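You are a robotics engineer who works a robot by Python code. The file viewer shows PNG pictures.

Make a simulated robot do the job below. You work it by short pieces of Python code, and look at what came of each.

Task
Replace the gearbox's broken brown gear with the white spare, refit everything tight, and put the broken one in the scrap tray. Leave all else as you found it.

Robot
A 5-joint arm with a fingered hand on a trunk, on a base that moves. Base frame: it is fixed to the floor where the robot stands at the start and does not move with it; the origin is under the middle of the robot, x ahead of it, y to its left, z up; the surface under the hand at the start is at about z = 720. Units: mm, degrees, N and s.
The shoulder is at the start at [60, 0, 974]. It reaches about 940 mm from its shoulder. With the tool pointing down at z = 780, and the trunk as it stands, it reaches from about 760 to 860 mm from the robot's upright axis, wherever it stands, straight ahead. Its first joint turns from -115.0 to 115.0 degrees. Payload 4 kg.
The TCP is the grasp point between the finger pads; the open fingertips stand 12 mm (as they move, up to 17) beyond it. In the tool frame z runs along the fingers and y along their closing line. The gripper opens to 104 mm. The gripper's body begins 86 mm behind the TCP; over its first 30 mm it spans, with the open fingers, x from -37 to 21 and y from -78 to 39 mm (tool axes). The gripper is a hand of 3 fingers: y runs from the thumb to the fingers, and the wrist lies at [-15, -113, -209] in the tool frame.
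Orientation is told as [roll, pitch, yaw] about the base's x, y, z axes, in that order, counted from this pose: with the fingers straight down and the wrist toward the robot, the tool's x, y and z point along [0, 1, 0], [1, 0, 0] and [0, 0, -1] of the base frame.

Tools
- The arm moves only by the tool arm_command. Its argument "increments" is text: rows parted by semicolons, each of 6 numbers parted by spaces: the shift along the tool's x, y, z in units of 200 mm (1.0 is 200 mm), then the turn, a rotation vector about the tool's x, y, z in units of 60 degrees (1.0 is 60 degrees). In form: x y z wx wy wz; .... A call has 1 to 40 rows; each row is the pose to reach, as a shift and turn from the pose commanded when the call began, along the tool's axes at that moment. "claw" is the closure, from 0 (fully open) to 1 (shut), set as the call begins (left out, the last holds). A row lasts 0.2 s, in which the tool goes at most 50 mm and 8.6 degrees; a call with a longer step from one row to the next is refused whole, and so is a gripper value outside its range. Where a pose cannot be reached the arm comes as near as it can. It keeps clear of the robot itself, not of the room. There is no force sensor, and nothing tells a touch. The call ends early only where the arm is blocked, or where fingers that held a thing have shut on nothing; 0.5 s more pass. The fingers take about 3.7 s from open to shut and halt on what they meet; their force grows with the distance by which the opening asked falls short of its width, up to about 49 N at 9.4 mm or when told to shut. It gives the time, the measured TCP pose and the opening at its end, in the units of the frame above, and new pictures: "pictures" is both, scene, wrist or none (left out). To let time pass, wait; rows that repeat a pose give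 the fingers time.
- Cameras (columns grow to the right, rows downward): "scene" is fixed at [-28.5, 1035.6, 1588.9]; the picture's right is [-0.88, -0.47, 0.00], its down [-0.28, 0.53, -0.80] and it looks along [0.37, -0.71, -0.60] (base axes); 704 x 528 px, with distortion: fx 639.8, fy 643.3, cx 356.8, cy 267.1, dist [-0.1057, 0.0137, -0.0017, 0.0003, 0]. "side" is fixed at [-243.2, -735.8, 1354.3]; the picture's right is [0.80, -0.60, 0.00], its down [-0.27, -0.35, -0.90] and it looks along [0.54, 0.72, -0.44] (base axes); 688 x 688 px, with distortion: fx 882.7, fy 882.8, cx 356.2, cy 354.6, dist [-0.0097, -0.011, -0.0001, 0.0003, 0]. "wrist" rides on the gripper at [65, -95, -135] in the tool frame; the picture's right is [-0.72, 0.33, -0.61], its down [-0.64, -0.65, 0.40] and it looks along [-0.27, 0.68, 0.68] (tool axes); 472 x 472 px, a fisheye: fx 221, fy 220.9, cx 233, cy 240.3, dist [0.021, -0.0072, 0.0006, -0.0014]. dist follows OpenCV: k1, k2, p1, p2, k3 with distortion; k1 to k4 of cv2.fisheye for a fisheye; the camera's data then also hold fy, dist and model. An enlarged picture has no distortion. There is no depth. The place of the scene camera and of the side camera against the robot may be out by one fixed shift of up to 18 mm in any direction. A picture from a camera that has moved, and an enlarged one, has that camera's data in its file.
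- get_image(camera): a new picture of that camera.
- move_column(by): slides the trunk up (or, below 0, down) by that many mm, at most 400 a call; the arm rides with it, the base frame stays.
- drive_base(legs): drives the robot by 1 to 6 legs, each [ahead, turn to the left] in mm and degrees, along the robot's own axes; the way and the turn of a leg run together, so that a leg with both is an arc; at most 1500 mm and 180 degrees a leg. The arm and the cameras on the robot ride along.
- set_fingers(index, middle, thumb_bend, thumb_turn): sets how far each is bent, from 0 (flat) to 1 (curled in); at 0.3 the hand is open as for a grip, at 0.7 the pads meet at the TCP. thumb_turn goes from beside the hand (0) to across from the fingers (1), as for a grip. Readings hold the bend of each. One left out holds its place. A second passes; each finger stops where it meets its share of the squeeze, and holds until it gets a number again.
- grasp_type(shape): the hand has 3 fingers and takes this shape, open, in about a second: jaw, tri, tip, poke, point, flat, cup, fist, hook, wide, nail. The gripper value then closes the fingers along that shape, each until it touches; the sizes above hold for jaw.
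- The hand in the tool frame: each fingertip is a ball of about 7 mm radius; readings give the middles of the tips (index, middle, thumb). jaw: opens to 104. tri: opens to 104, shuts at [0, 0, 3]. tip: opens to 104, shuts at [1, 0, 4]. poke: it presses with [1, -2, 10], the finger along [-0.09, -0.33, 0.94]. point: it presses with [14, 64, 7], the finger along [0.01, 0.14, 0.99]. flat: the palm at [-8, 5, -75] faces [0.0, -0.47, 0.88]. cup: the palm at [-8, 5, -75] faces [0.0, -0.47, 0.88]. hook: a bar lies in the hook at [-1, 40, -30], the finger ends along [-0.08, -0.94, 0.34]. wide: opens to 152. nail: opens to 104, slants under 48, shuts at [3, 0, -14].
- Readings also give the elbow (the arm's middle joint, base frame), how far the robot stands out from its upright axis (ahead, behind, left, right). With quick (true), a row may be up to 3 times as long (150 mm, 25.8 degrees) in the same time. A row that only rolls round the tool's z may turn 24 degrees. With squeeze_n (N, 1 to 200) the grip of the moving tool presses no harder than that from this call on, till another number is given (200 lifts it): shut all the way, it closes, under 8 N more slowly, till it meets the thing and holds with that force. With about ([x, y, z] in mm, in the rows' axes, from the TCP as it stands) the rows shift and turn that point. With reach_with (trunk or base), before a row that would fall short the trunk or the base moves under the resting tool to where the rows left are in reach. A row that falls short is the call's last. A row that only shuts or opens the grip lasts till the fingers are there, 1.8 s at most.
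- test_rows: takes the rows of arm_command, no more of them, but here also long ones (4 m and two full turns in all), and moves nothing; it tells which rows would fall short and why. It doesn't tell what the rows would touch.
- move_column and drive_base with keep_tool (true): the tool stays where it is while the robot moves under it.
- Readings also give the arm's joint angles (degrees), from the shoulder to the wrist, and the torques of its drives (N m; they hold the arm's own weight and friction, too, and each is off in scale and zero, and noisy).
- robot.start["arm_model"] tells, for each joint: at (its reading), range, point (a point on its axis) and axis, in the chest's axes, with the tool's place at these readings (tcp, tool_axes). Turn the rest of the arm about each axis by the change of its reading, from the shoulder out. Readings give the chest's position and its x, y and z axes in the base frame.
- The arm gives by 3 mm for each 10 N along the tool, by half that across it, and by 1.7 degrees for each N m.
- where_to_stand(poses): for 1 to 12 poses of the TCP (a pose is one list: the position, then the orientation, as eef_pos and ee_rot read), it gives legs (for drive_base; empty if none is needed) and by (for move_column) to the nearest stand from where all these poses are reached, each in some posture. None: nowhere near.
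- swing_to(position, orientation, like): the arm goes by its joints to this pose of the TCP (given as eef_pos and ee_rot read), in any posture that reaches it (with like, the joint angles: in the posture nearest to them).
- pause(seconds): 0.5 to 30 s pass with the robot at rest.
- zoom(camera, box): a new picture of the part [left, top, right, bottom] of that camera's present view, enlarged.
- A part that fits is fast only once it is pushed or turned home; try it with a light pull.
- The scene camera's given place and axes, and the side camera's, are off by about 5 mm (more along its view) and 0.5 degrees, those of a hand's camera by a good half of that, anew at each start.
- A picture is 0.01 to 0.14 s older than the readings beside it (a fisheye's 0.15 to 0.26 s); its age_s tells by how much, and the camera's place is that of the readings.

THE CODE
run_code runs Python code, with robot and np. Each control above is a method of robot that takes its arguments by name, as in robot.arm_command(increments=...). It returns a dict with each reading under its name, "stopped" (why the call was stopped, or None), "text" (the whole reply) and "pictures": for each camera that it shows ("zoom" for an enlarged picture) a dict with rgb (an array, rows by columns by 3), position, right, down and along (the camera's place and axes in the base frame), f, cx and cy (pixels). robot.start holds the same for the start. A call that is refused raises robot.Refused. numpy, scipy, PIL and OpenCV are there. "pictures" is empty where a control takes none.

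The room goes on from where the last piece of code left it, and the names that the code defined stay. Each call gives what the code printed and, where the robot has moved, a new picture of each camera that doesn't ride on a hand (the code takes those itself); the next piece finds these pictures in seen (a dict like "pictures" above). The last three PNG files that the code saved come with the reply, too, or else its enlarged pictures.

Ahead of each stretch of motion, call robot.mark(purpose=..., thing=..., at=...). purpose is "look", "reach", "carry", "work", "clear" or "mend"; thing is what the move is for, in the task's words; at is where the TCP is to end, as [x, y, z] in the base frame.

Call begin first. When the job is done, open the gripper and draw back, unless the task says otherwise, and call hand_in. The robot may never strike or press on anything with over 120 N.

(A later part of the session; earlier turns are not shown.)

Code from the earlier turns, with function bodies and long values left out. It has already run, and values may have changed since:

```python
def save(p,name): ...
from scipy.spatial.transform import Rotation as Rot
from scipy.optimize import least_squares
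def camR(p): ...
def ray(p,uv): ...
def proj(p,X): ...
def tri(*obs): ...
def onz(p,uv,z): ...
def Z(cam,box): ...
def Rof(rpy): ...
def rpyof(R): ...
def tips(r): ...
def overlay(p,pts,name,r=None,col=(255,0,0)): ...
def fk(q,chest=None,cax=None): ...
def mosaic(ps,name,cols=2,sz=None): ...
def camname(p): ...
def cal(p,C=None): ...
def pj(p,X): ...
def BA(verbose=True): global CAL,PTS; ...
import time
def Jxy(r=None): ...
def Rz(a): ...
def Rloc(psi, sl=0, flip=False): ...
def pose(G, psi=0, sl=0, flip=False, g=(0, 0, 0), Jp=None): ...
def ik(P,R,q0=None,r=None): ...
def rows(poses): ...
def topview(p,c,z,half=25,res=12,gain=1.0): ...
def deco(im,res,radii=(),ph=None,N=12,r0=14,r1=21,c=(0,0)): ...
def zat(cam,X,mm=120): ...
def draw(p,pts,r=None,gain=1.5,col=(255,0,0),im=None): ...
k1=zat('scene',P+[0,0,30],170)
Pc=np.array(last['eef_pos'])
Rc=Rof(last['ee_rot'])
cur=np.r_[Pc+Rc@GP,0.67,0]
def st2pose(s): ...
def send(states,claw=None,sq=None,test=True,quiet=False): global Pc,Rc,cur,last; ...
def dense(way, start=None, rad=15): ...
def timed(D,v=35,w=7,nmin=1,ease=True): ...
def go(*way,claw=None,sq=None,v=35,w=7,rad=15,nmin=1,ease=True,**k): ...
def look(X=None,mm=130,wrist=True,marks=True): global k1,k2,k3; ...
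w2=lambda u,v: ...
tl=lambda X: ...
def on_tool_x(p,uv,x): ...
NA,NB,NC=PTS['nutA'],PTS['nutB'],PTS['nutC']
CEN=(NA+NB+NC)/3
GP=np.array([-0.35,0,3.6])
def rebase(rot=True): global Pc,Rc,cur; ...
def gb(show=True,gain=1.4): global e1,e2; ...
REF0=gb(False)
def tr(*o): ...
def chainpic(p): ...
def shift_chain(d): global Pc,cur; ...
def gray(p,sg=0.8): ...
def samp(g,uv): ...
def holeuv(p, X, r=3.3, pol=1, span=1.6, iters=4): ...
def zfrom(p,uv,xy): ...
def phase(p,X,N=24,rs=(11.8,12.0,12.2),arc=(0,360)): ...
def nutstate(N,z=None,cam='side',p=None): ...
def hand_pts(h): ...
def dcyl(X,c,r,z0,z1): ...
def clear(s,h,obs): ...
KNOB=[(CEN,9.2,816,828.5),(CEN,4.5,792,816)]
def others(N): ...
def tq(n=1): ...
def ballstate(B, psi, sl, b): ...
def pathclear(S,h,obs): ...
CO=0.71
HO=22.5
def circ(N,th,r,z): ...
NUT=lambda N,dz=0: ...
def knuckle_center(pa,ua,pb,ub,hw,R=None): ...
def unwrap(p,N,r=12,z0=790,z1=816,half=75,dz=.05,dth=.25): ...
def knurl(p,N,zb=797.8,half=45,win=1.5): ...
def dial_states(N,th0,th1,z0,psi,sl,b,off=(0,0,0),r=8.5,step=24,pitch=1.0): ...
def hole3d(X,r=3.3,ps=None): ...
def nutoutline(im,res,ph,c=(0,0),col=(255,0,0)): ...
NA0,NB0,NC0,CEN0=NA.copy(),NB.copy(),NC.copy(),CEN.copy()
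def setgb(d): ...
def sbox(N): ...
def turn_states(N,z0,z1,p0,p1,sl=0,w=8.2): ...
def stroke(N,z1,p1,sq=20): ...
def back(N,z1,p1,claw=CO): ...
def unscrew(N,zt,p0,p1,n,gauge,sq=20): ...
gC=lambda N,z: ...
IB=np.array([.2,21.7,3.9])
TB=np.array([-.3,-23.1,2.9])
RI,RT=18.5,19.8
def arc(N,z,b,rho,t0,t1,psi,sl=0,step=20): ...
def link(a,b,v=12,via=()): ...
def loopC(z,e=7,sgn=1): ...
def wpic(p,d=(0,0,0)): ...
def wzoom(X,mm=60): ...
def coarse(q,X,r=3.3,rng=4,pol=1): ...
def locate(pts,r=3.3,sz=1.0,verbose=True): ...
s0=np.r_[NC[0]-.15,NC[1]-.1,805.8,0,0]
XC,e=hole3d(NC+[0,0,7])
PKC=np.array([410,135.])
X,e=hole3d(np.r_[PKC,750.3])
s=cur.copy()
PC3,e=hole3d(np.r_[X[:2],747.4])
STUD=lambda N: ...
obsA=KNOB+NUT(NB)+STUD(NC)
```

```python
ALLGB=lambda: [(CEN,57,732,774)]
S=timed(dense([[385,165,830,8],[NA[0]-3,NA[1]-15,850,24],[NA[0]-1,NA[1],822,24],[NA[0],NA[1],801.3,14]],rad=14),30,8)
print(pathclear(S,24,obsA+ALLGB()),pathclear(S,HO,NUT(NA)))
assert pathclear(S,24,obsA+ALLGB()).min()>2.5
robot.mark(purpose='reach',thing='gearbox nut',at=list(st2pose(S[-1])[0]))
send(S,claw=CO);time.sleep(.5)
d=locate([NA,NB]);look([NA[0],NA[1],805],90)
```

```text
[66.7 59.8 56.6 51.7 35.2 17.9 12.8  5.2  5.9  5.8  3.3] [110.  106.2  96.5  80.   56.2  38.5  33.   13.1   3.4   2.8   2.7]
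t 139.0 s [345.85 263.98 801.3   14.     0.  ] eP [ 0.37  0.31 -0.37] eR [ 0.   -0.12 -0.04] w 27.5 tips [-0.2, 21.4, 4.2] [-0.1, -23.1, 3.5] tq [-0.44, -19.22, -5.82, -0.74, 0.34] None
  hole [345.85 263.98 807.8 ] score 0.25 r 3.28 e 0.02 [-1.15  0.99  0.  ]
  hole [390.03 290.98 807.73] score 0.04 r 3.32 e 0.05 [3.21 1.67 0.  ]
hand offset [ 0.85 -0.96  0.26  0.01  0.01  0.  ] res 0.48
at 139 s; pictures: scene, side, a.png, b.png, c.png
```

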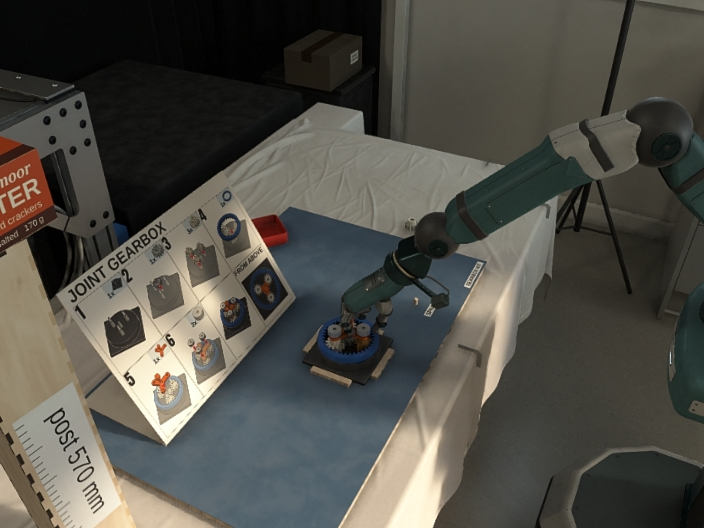

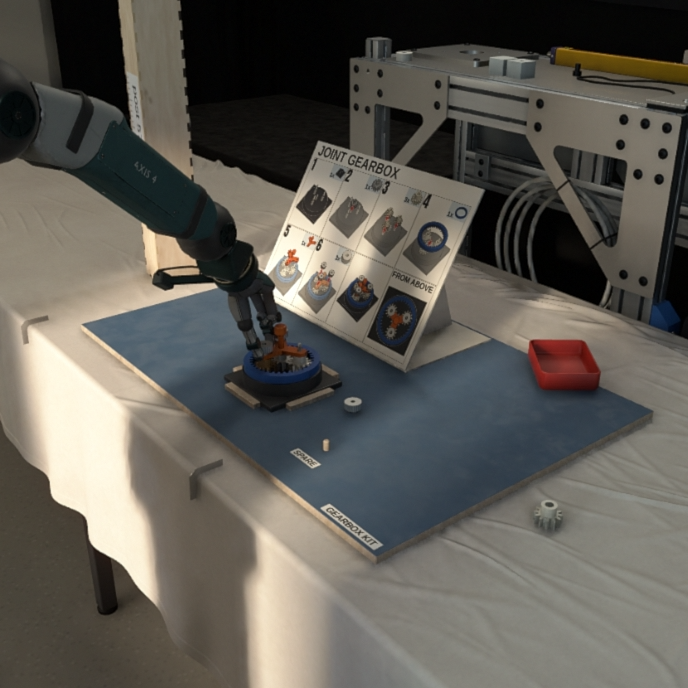

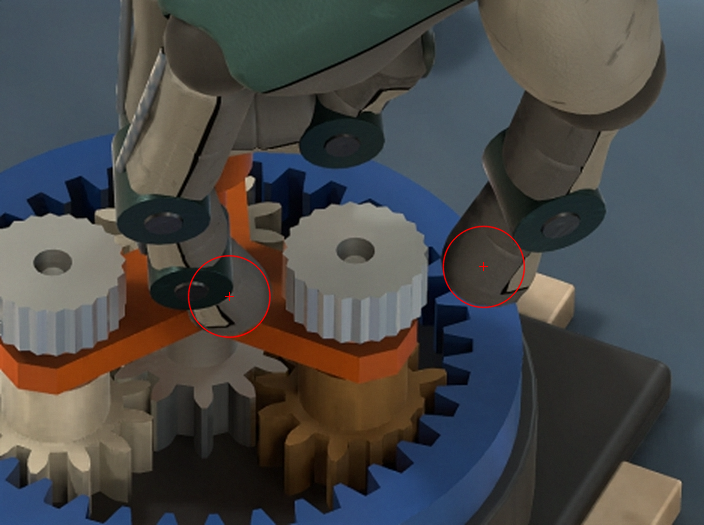

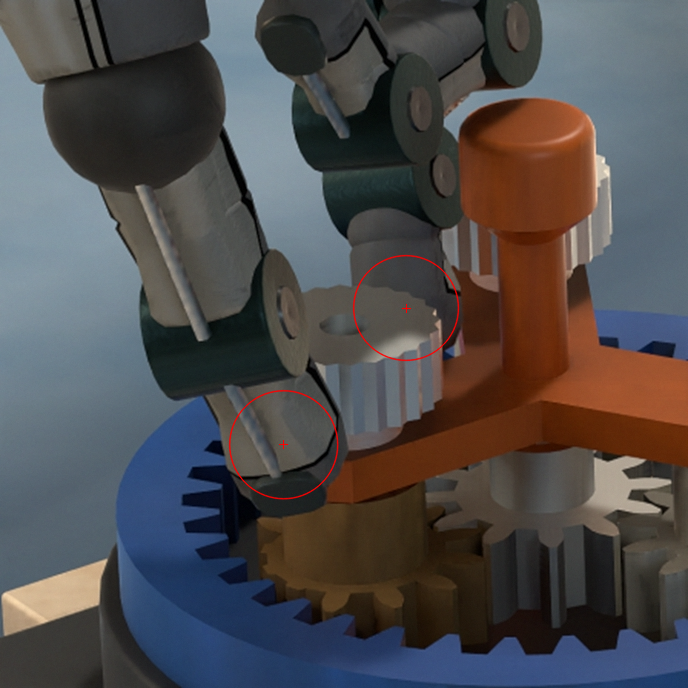

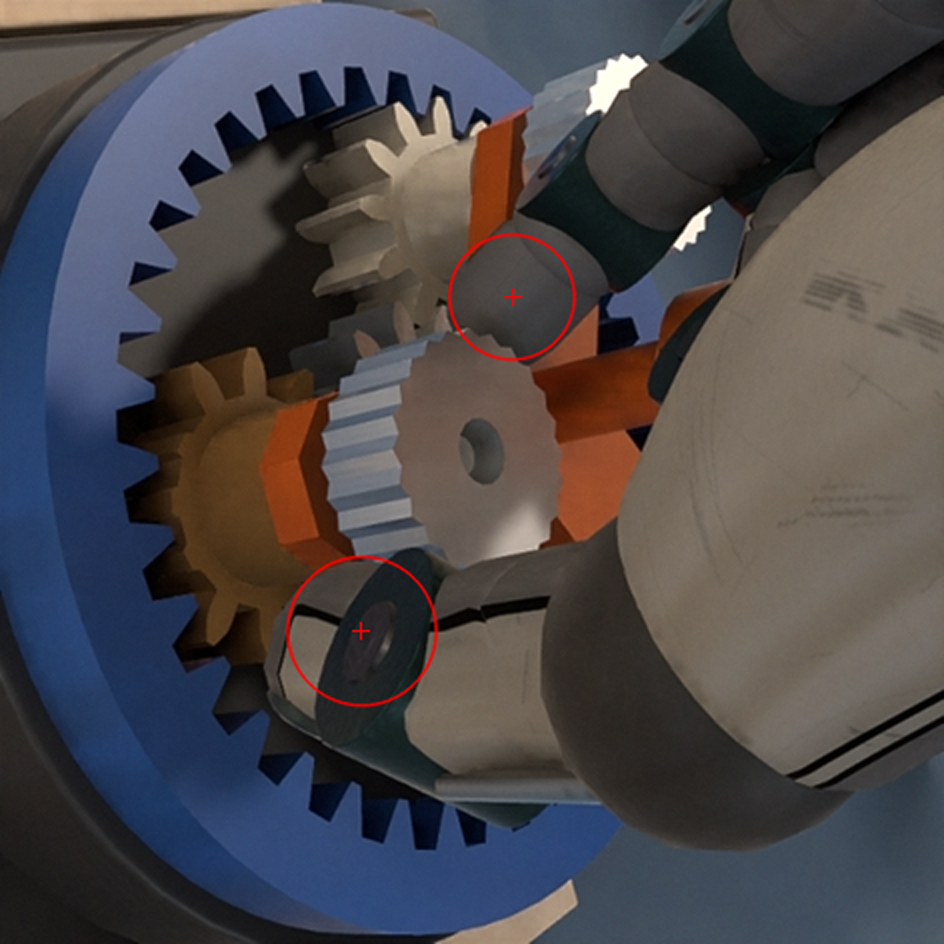

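```python
shift_chain([.5,-.4,0])
robot.mark(purpose='work',thing='gearbox nut',at=[345.9,264,805.5])
s0=np.r_[NA[0],NA[1],801.5,14,0]
send([s0]*4+turn_states(NA,801.5,801.6,14,35),claw=1,sq=25)
gA=lambda z:nutstate(NA,z,'scene')[0]
zt=gA(807.9)
PA=35
def arcs_A(z,e=8):
    c=np.r_[NA[0],NA[1],z,PA,0]
    a=arc(NA,z,IB,RI-e,22,135,PA,step=18);b=arc(NA,z,TB,RT-e,165,262,PA,step=18)
    a1=arc(NA,z,IB,RI+3,140,140,PA)[0];b0=arc(NA,z,TB,RT+2,158,158,PA)[0]
    c[:2]+=np.array([np.cos(np.radians(-30)),np.sin(np.radians(-30))])*4.5
    m=(a1+b0)/2
    return c,link(c,a[0],6)+a+link(a[-1],m,11,[a1])+[m],link(m,b[0],11,[b0])+b+link(b[-1],c,6)+[c]
c,La,Lb=arcs_A(zt-5.5)
print(pathclear(La+Lb,HO,obsA),pathclear(La+Lb,HO,NUT(NA)))
send([cur.copy(),c]+La,claw=CO);z1=gA(zt+.2)
send(Lb);z2=gA(z1+.2);print(z1-zt,z2-z1);zt=z2
look([NA[0],NA[1],805],90)
```

```text
t 142.0 s [345.85 263.98 801.6   35.     0.  ] eP [-0.04 -1.08  0.53] eR [-0.25 -0.04  0.28] w 16.8 tips [0.4, 15.6, 4.2] [0.9, -16.8, 3.7] tq [-1.42, -18.99, -6.02, -0.8, 0.38] None
scene z 808.78 lat -0.79 r 3.80 err 0.05 phase 9.7 (1.0)
[ 9.7  9.   8.6 11.1 13.5 16.1 18.6 21.  23.1 24.7 34.5 33.9 33.4 30.7 29.7 18.9 17.8 16.1 13.9 11.1  8.   4.6  6.8  9.  10.3] [-0.6 -4.6 -8.1 -8.  -8.  -8.  -8.  -8.  -8.1 -8.2  2.8  6.9  9.7  3.9  0.8 -9.2 -9.1 -9.  -8.9 -8.7 -8.5 -8.3 -4.6 -0.8  3.2]
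t 146.1 s [327.82 275.6  803.27  35.     0.  ] eP [-1.09 -0.45  1.05] eR [ 0.01 -0.19 -0.02] w 30.4 tips [1.0, 21.4, 3.9] [-0.1, -23.7, 2.8] tq [-0.16, -18.08, -5.81, -0.94, 0.32] None
scene z 808.25 lat 0.41 r 3.47 err 0.06 phase 2.9 (0.3)
t 149.0 s [349.74 261.73 803.28  35.     0.  ] eP [ 1.55  0.76 -0.16] eR [-0.13 -0.22  0.2 ] w 27.1 tips [0.1, 22.1, 4.0] [-2.0, -18.8, 2.1] tq [-2.35, -18.95, -6.17, -0.75, 0.41] None
scene z 807.36 lat -0.27 r 3.51 err 0.08 phase 1.0 (0.9)
-0.5307215341811116 -0.8926273310510169
at 149 s; pictures: scene, side, a.png, b.png, c.png
```

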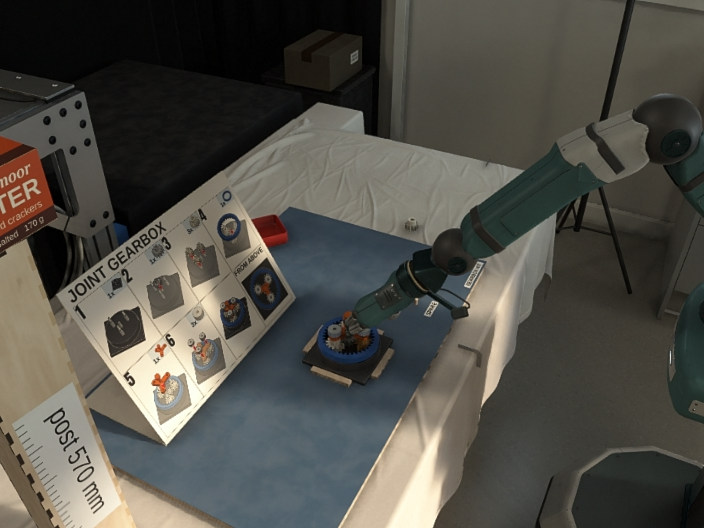

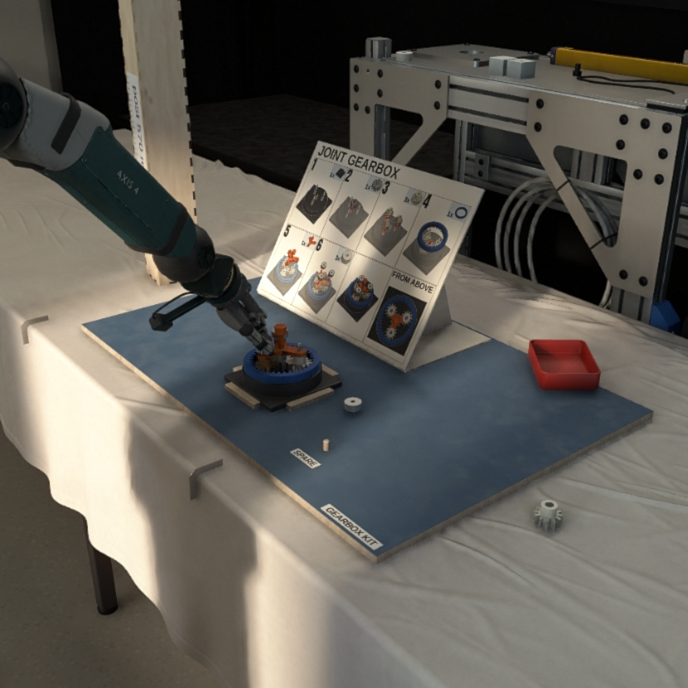

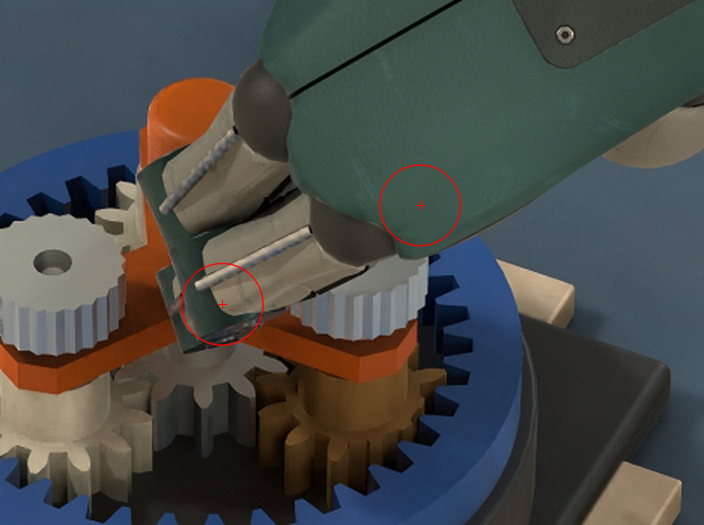

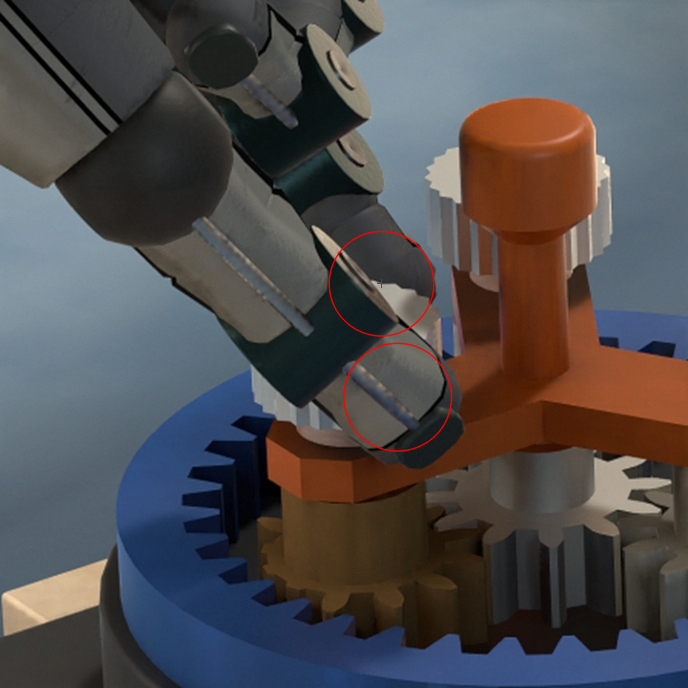

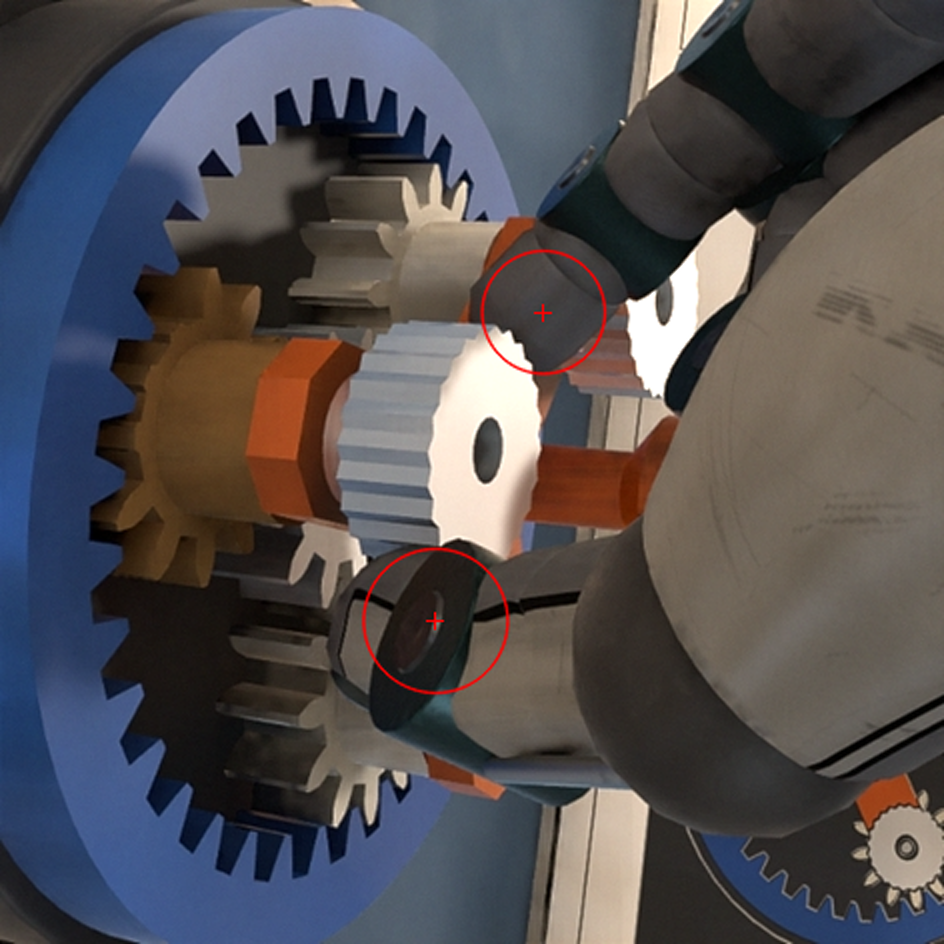

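```python
def riseA(g):
    k=knurl(zat('scene',NA,70),NA,797.5+g,half=35,win=1.2);return k[0]-797.48,k
print(riseA(.5),onz(cal(k1),holeuv(k1,NB)[0],NB[2])-NB)
mosaic([np.clip(unwrap(REF0[0],NA0)[0]*1.6,0,255).astype(np.uint8),np.clip(unwrap(k1,NA)[0]*1.6,0,255).astype(np.uint8)],'b.png')
```

```text
(0.6399999999999864, (798.12, 14.7, 3.2)) [ 0.12  0.07 -0.  ]
at 149 s; pictures: b.png
```

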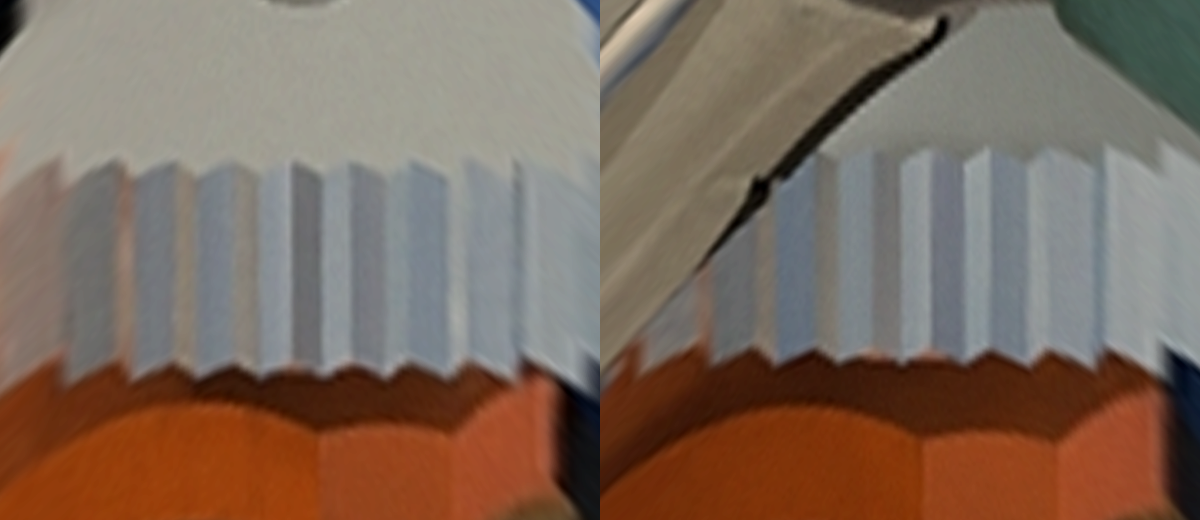

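```python
g=.64
c,La,Lb=arcs_A(807.8+g-5.5)
send(La);g1_=nutstate(NA,807.8+g+.3)[0]-807.8
send(Lb);g2_=riseA(g1_+.25)[0];print('index',g1_-g,'thumb',g2_-g1_);g=g2_
for i in range(5):
    if g>2.9: break
    c,La,Lb=arcs_A(807.8+g-5.5);send(La+Lb);gn,k=riseA(g+.45);print('rise',gn,k);d=gn-g;g=gn
    if d<.3 or d>.9: break
look([NA[0],NA[1],805],90)
```

```text
t 152.1 s [327.82 275.6  802.93  35.     0.  ] eP [ 0.01 -1.05  0.7 ] eR [ 0.01 -0.19 -0.02] w 26.5 tips [0.9, 20.9, 3.8] [-0.2, -22.9, 2.8] tq [-0.55, -18.65, -5.14, -0.95, 0.38] None
side z 808.74 lat -0.05 r 3.30 err 0.02 phase 1.1 (4.6)
t 155.0 s [349.74 261.73 802.94  35.     0.  ] eP [-0.05 -0.94  0.69] eR [ 0.01 -0.19  0.1 ] w 26.7 tips [0.9, 20.9, 3.8] [0.3, -19.5, 1.2] tq [-1.06, -19.32, -5.45, -0.78, 0.34] None
index 0.30293014776553717 thumb 0.3170698522344537
t 160.5 s [349.74 261.73 803.56  35.     0.  ] eP [-1.55  0.56  0.37] eR [-0.08 -0.14  0.1 ] w 29.5 tips [0.5, 21.7, 4.1] [0.2, -19.8, 1.6] tq [-0.78, -19.48, -5.55, -0.93, 0.37] None
rise 1.7300000000000182 (799.21, 13.2, 4.0)
t 166.0 s [349.74 261.73 804.03  35.     0.  ] eP [ 0.55 -0.24 -0.3 ] eR [-0.08 -0.14  0.1 ] w 27.4 tips [1.2, 21.3, 4.2] [-1.4, -19.2, 2.5] tq [-0.59, -18.69, -5.4, -0.92, 0.33] None
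rise 2.259999999999991 (799.74, 11.7, 3.8)
t 171.5 s [349.74 261.73 804.56  35.     0.  ] eP [-1.45 -0.04  1.37] eR [-0.01 -0.41  0.1 ] w 30.2 tips [-0.2, 21.9, 4.6] [1.2, -19.5, 1.7] tq [-0.24, -19.17, -5.83, -0.83, 0.39] None
rise 2.699999999999932 (800.18, 5.4, 3.4)
t 177.0 s [349.74 261.73 805.    35.     0.  ] eP [0.85 1.66 1.43] eR [-0.17 -0.09  0.1 ] w 28.7 tips [-0.4, 20.7, 3.6] [2.1, -18.6, 2.4] tq [-1.01, -19.46, -5.78, -1.07, 0.42] None
rise 3.230000000000018 (800.71, 1.4, 4.9)
at 177 s; pictures: scene, side, a.png, b.png, c.png
```

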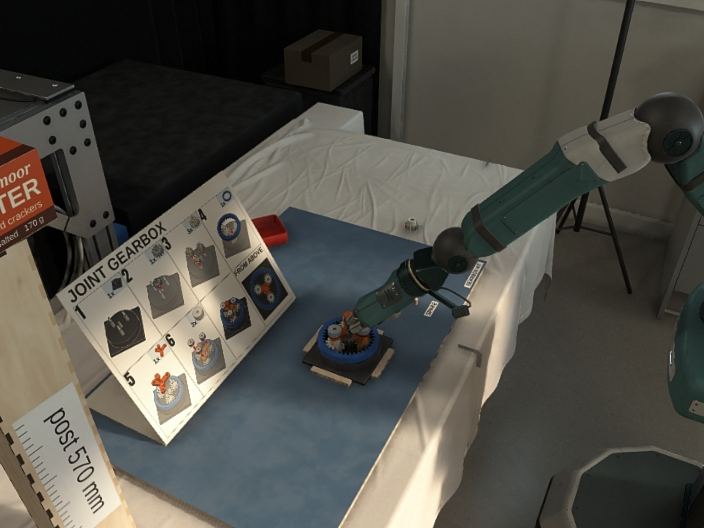

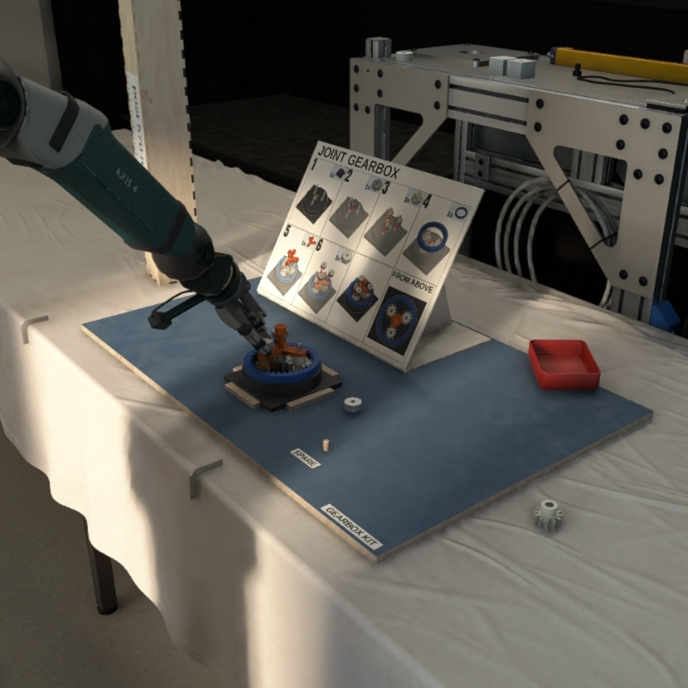

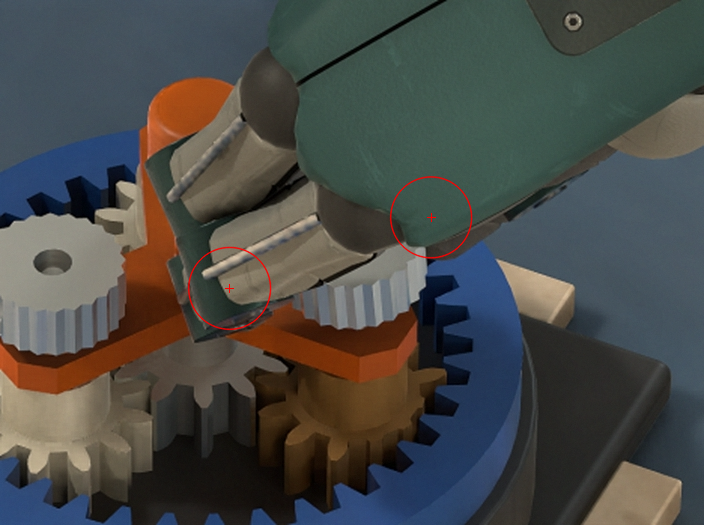

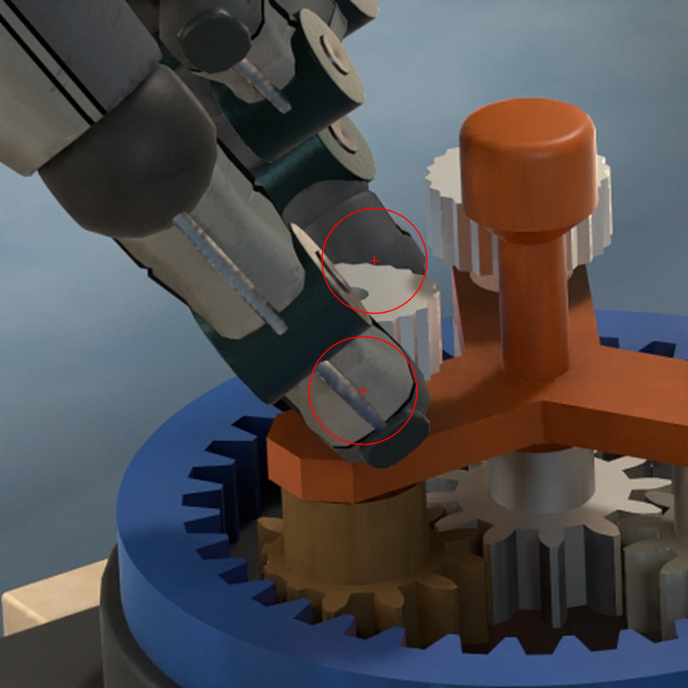

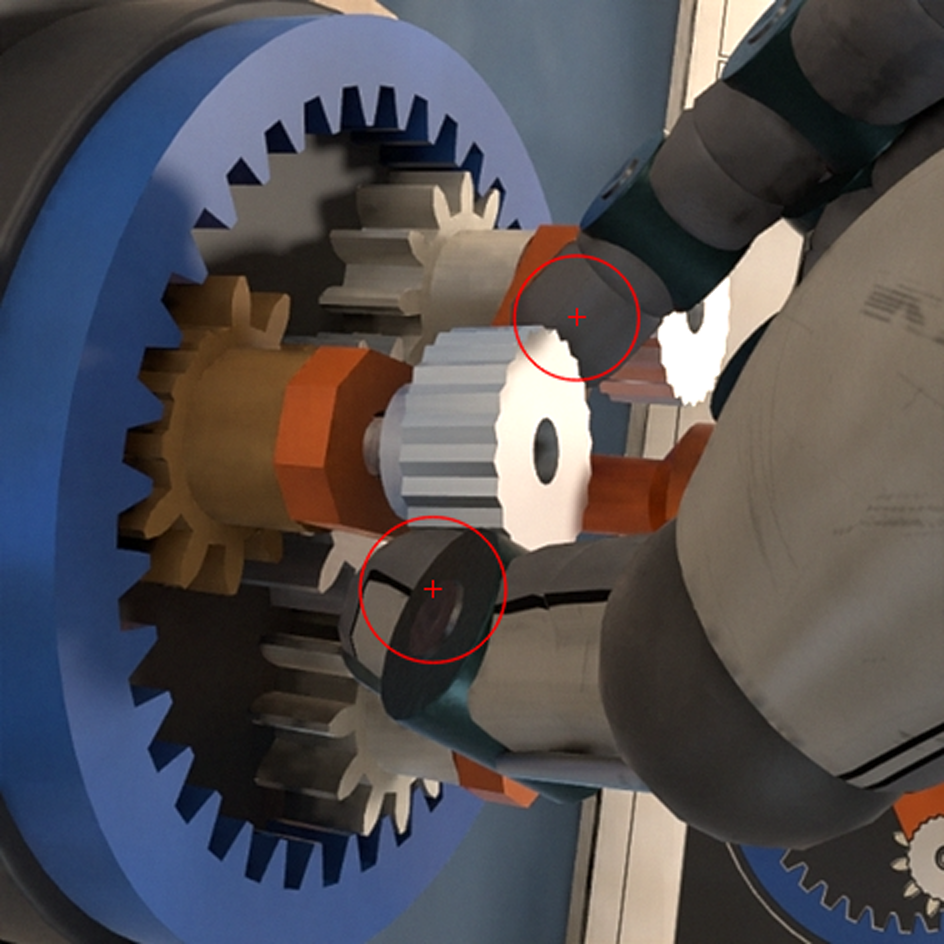

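```python
print(pathclear([[NA[0],NA[1],z,20] for z in range(805,835,4)],17,obsA))
robot.mark(purpose='reach',thing='gearbox nut',at=[345.9,264,809])
go([NA[0],NA[1],805.2,20],v=4,w=6,claw=.69);time.sleep(.5)
XA,e=hole3d(NA+[0,0,3]);print(XA-NA,e)
d=locate([NA+[0,0,3.05],NB]);look([NA[0],NA[1],805],90)
```

```text
[7.7 7.  6.1 5.7 5.7 5.7 5.7 6.4]
t 179.1 s [345.85 263.98 805.2   20.     0.  ] eP [ 0.47 -2.34  0.03] eR [ 0.01 -0.13  0.09] w 34.4 tips [0.6, 22.9, 3.9] [-0.3, -23.2, 3.2] tq [0.39, -19.99, -6.03, -0.84, 0.31] None
[0.19 0.3  2.98] [0.05, 0.05]
  hole [345.85 263.98 810.85] score 0.30 r 3.27 e 0.01 [-0.75  0.73  0.  ]
  hole [390.03 290.98 807.73] score 0.16 r 3.26 e 0.03 [-1.79 -3.72  0.  ]
hand offset [ 0.52 -0.72  0.17  0.01  0.01  0.  ] res 0.36
at 179 s; pictures: scene, side, a.png, b.png, c.png
```

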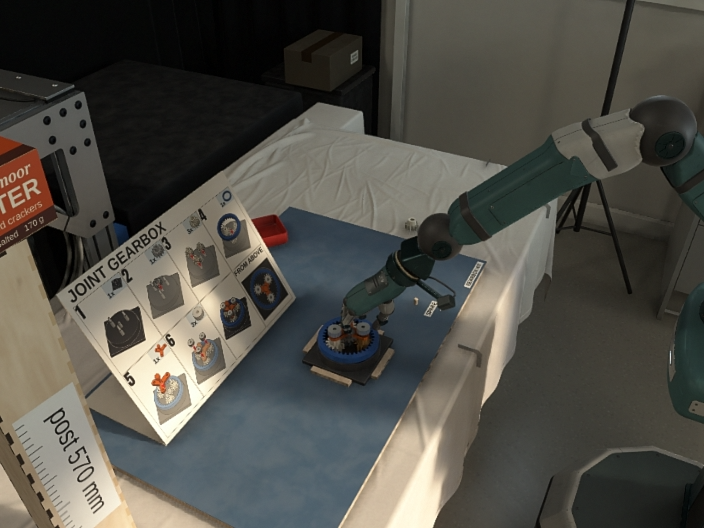

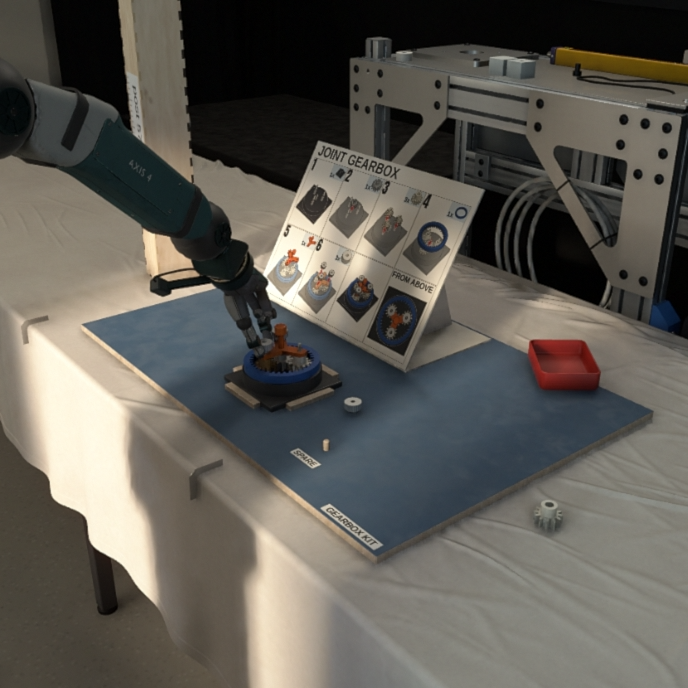

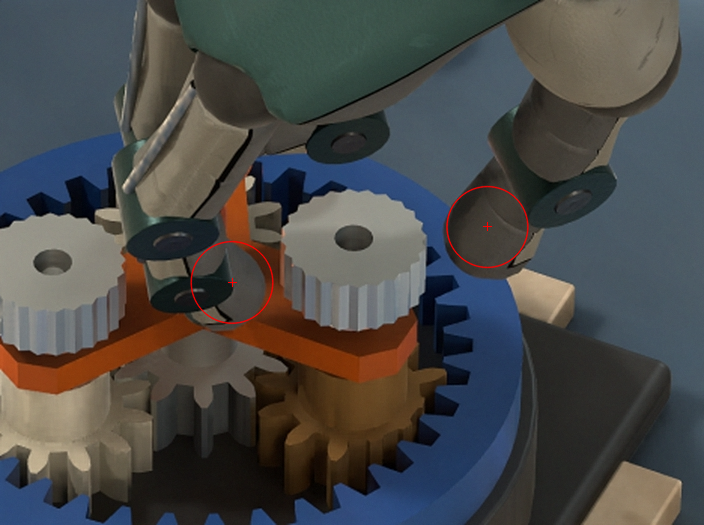

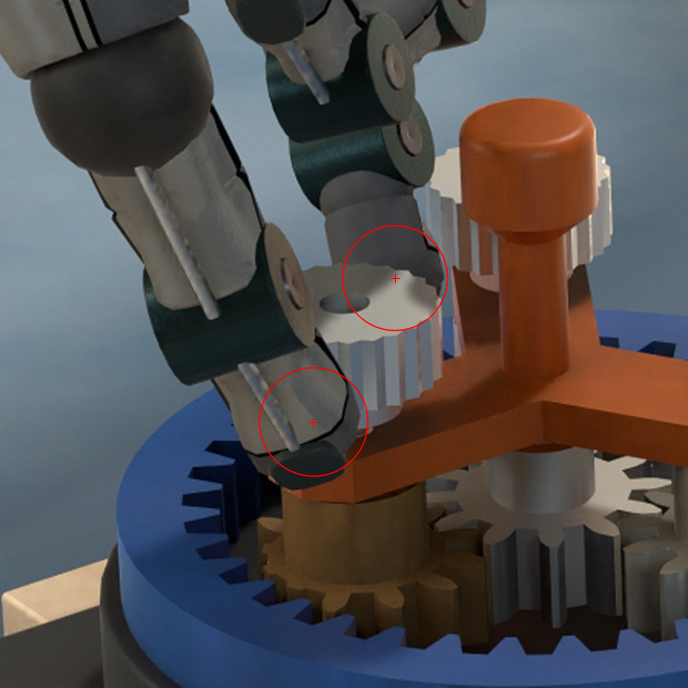

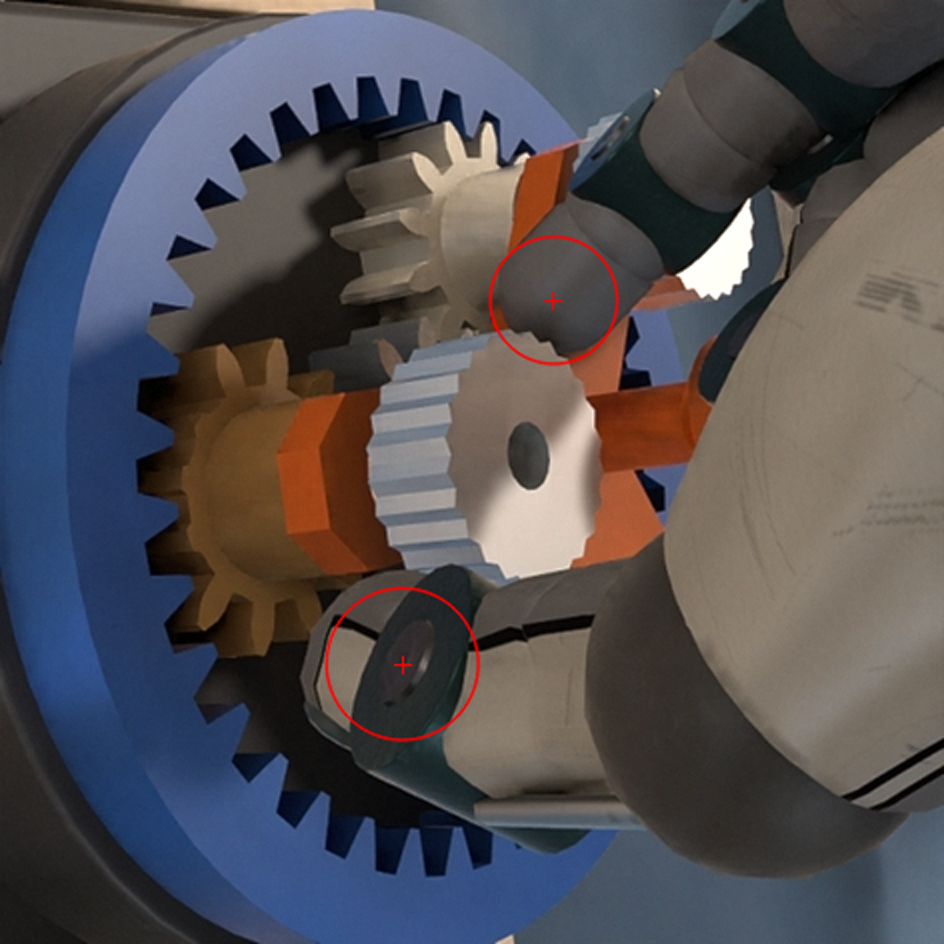

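```python
shift_chain([.5,-.5,.1])
s0=np.r_[NA[0]+.1,NA[1]+.1,805.5,20,0]
PKA=np.array([410,95.])
robot.mark(purpose='carry',thing='gearbox nut',at=[410,95,746])
send([s0]*5+[s0+[0,0,z,0,0] for z in(1,2.5,4)],claw=1,sq=12);time.sleep(.3)
XA,e=hole3d(NA+[0,0,7]);print(XA-NA,e)
assert XA[2]-NA[2]>6 and e[0]<.3
S=timed(dense([[cur[0],cur[1],830,20],[cur[0]-14,cur[1]-25,840,20],[375,170,825,20],[PKA[0],PKA[1],785,20],[PKA[0],PKA[1],744,20]],rad=10),25,7)
pc=pathclear(S,17,obsA+ALLGB());print(pc);assert pc.min()>3
send(S);time.sleep(.5)
def h3d(X,r=3.3,rng=3):
    ps=[zat('scene',X,70),zat('side',X,70)];o=[];sc=[]
    for p in ps:
        q=cal(p);X1,s_=coarse(q,np.array(X,float),r,rng+1);uv,rr,e=holeuv(q,X1,r,span=.8);o.append((q,uv));sc.append((round(s_,2),round(rr,2)))
    P,e=tri(*o);return P,e[0],np.array(sc).ravel()
print(h3d(np.r_[PKA,750.5]))
look([PKA[0],PKA[1],745],90)
```

```text
t 181.8 s [345.95 264.08 809.5   20.     0.  ] eP [ 1.17  1.56 -0.17] eR [0.01 0.01 0.09] w 18.9 tips [1.0, 17.0, 3.6] [0.4, -17.4, 2.9] tq [-0.26, -19.71, -6.4, -0.72, 0.37] None
[0.37 0.29 5.69] [0.0, 0.0]
Traceback (most recent call last):
  File "code56", line 8, in <module>
    assert XA[2]-NA[2]>6 and e[0]<.3
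           ^^^^^^^^^^^^^^^^^^^^^^^^^
AssertionError
at 182 s; pictures: scene, side, 421_zoom.png, 422_zoom.png
```

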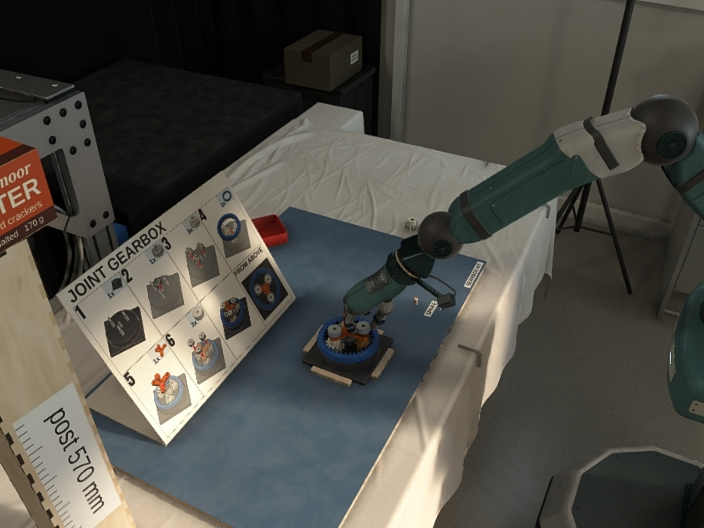

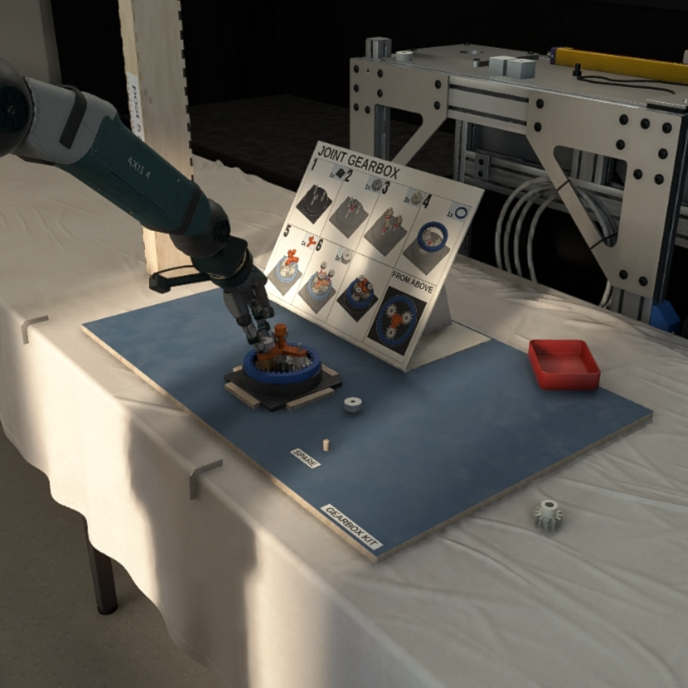

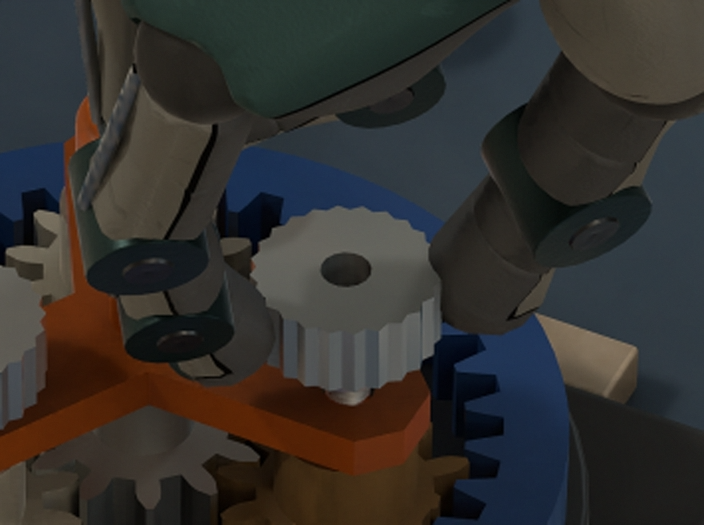

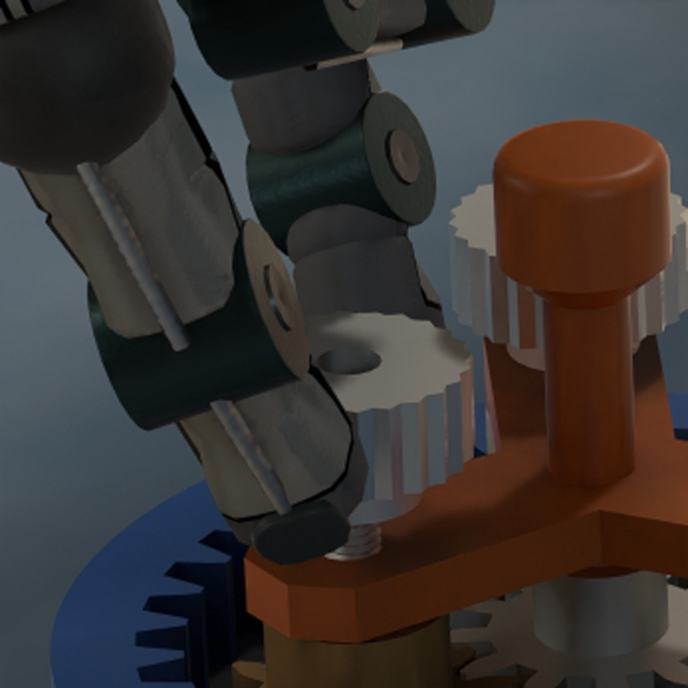

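```python
def h3d(X,r=3.3,rng=3):
    ps=[zat('scene',X,70),zat('side',X,70)];o=[];sc=[]
    for p in ps:
        q=cal(p);X1,s_=coarse(q,np.array(X,float),r,rng+1);uv,rr,e=holeuv(q,X1,r,span=.8);o.append((q,uv));sc.append((round(s_,2),round(rr,2)))
    P,e=tri(*o);return P,e[0],np.array(sc).ravel()
a=cur+[-.4,-.5,0,0,0]
S=[a+[0,0,z,0,0] for z in(2,5,9)]+list(timed(dense([[a[0],a[1],830,20],[a[0]-14,a[1]-25,848,20],[375,170,825,20],[PKA[0],PKA[1],785,20],[PKA[0],PKA[1],746,20]],start=a+[0,0,9,0,0],rad=10),25,7))
pc=pathclear(S,17,obsA+ALLGB());print(pc);assert pc.min()>3
send(S);time.sleep(.5)
print(h3d(np.r_[PKA,751.5]))
look([PKA[0],PKA[1],745],90)
```

```text
[ 6.3  5.9  5.8  5.8 10.6 24.1 22.  33.1 42.8 55.  63.6 78.3 93.2 90.6 87.3 86.2]
t 185.5 s [410.  95. 746.  20.   0.] eP [0.03 0.63 2.03] eR [0.01 0.01 0.16] w 19.2 tips [1.0, 17.0, 3.6] [0.4, -17.4, 2.9] tq [0.11, -20.45, -5.47, -0.88, 0.3] None
(array([409.75,  94.57, 751.83]), 0.06, array([0.3 , 3.3 , 0.22, 3.3 ]))
at 185 s; pictures: scene, side, a.png, b.png, c.png
```

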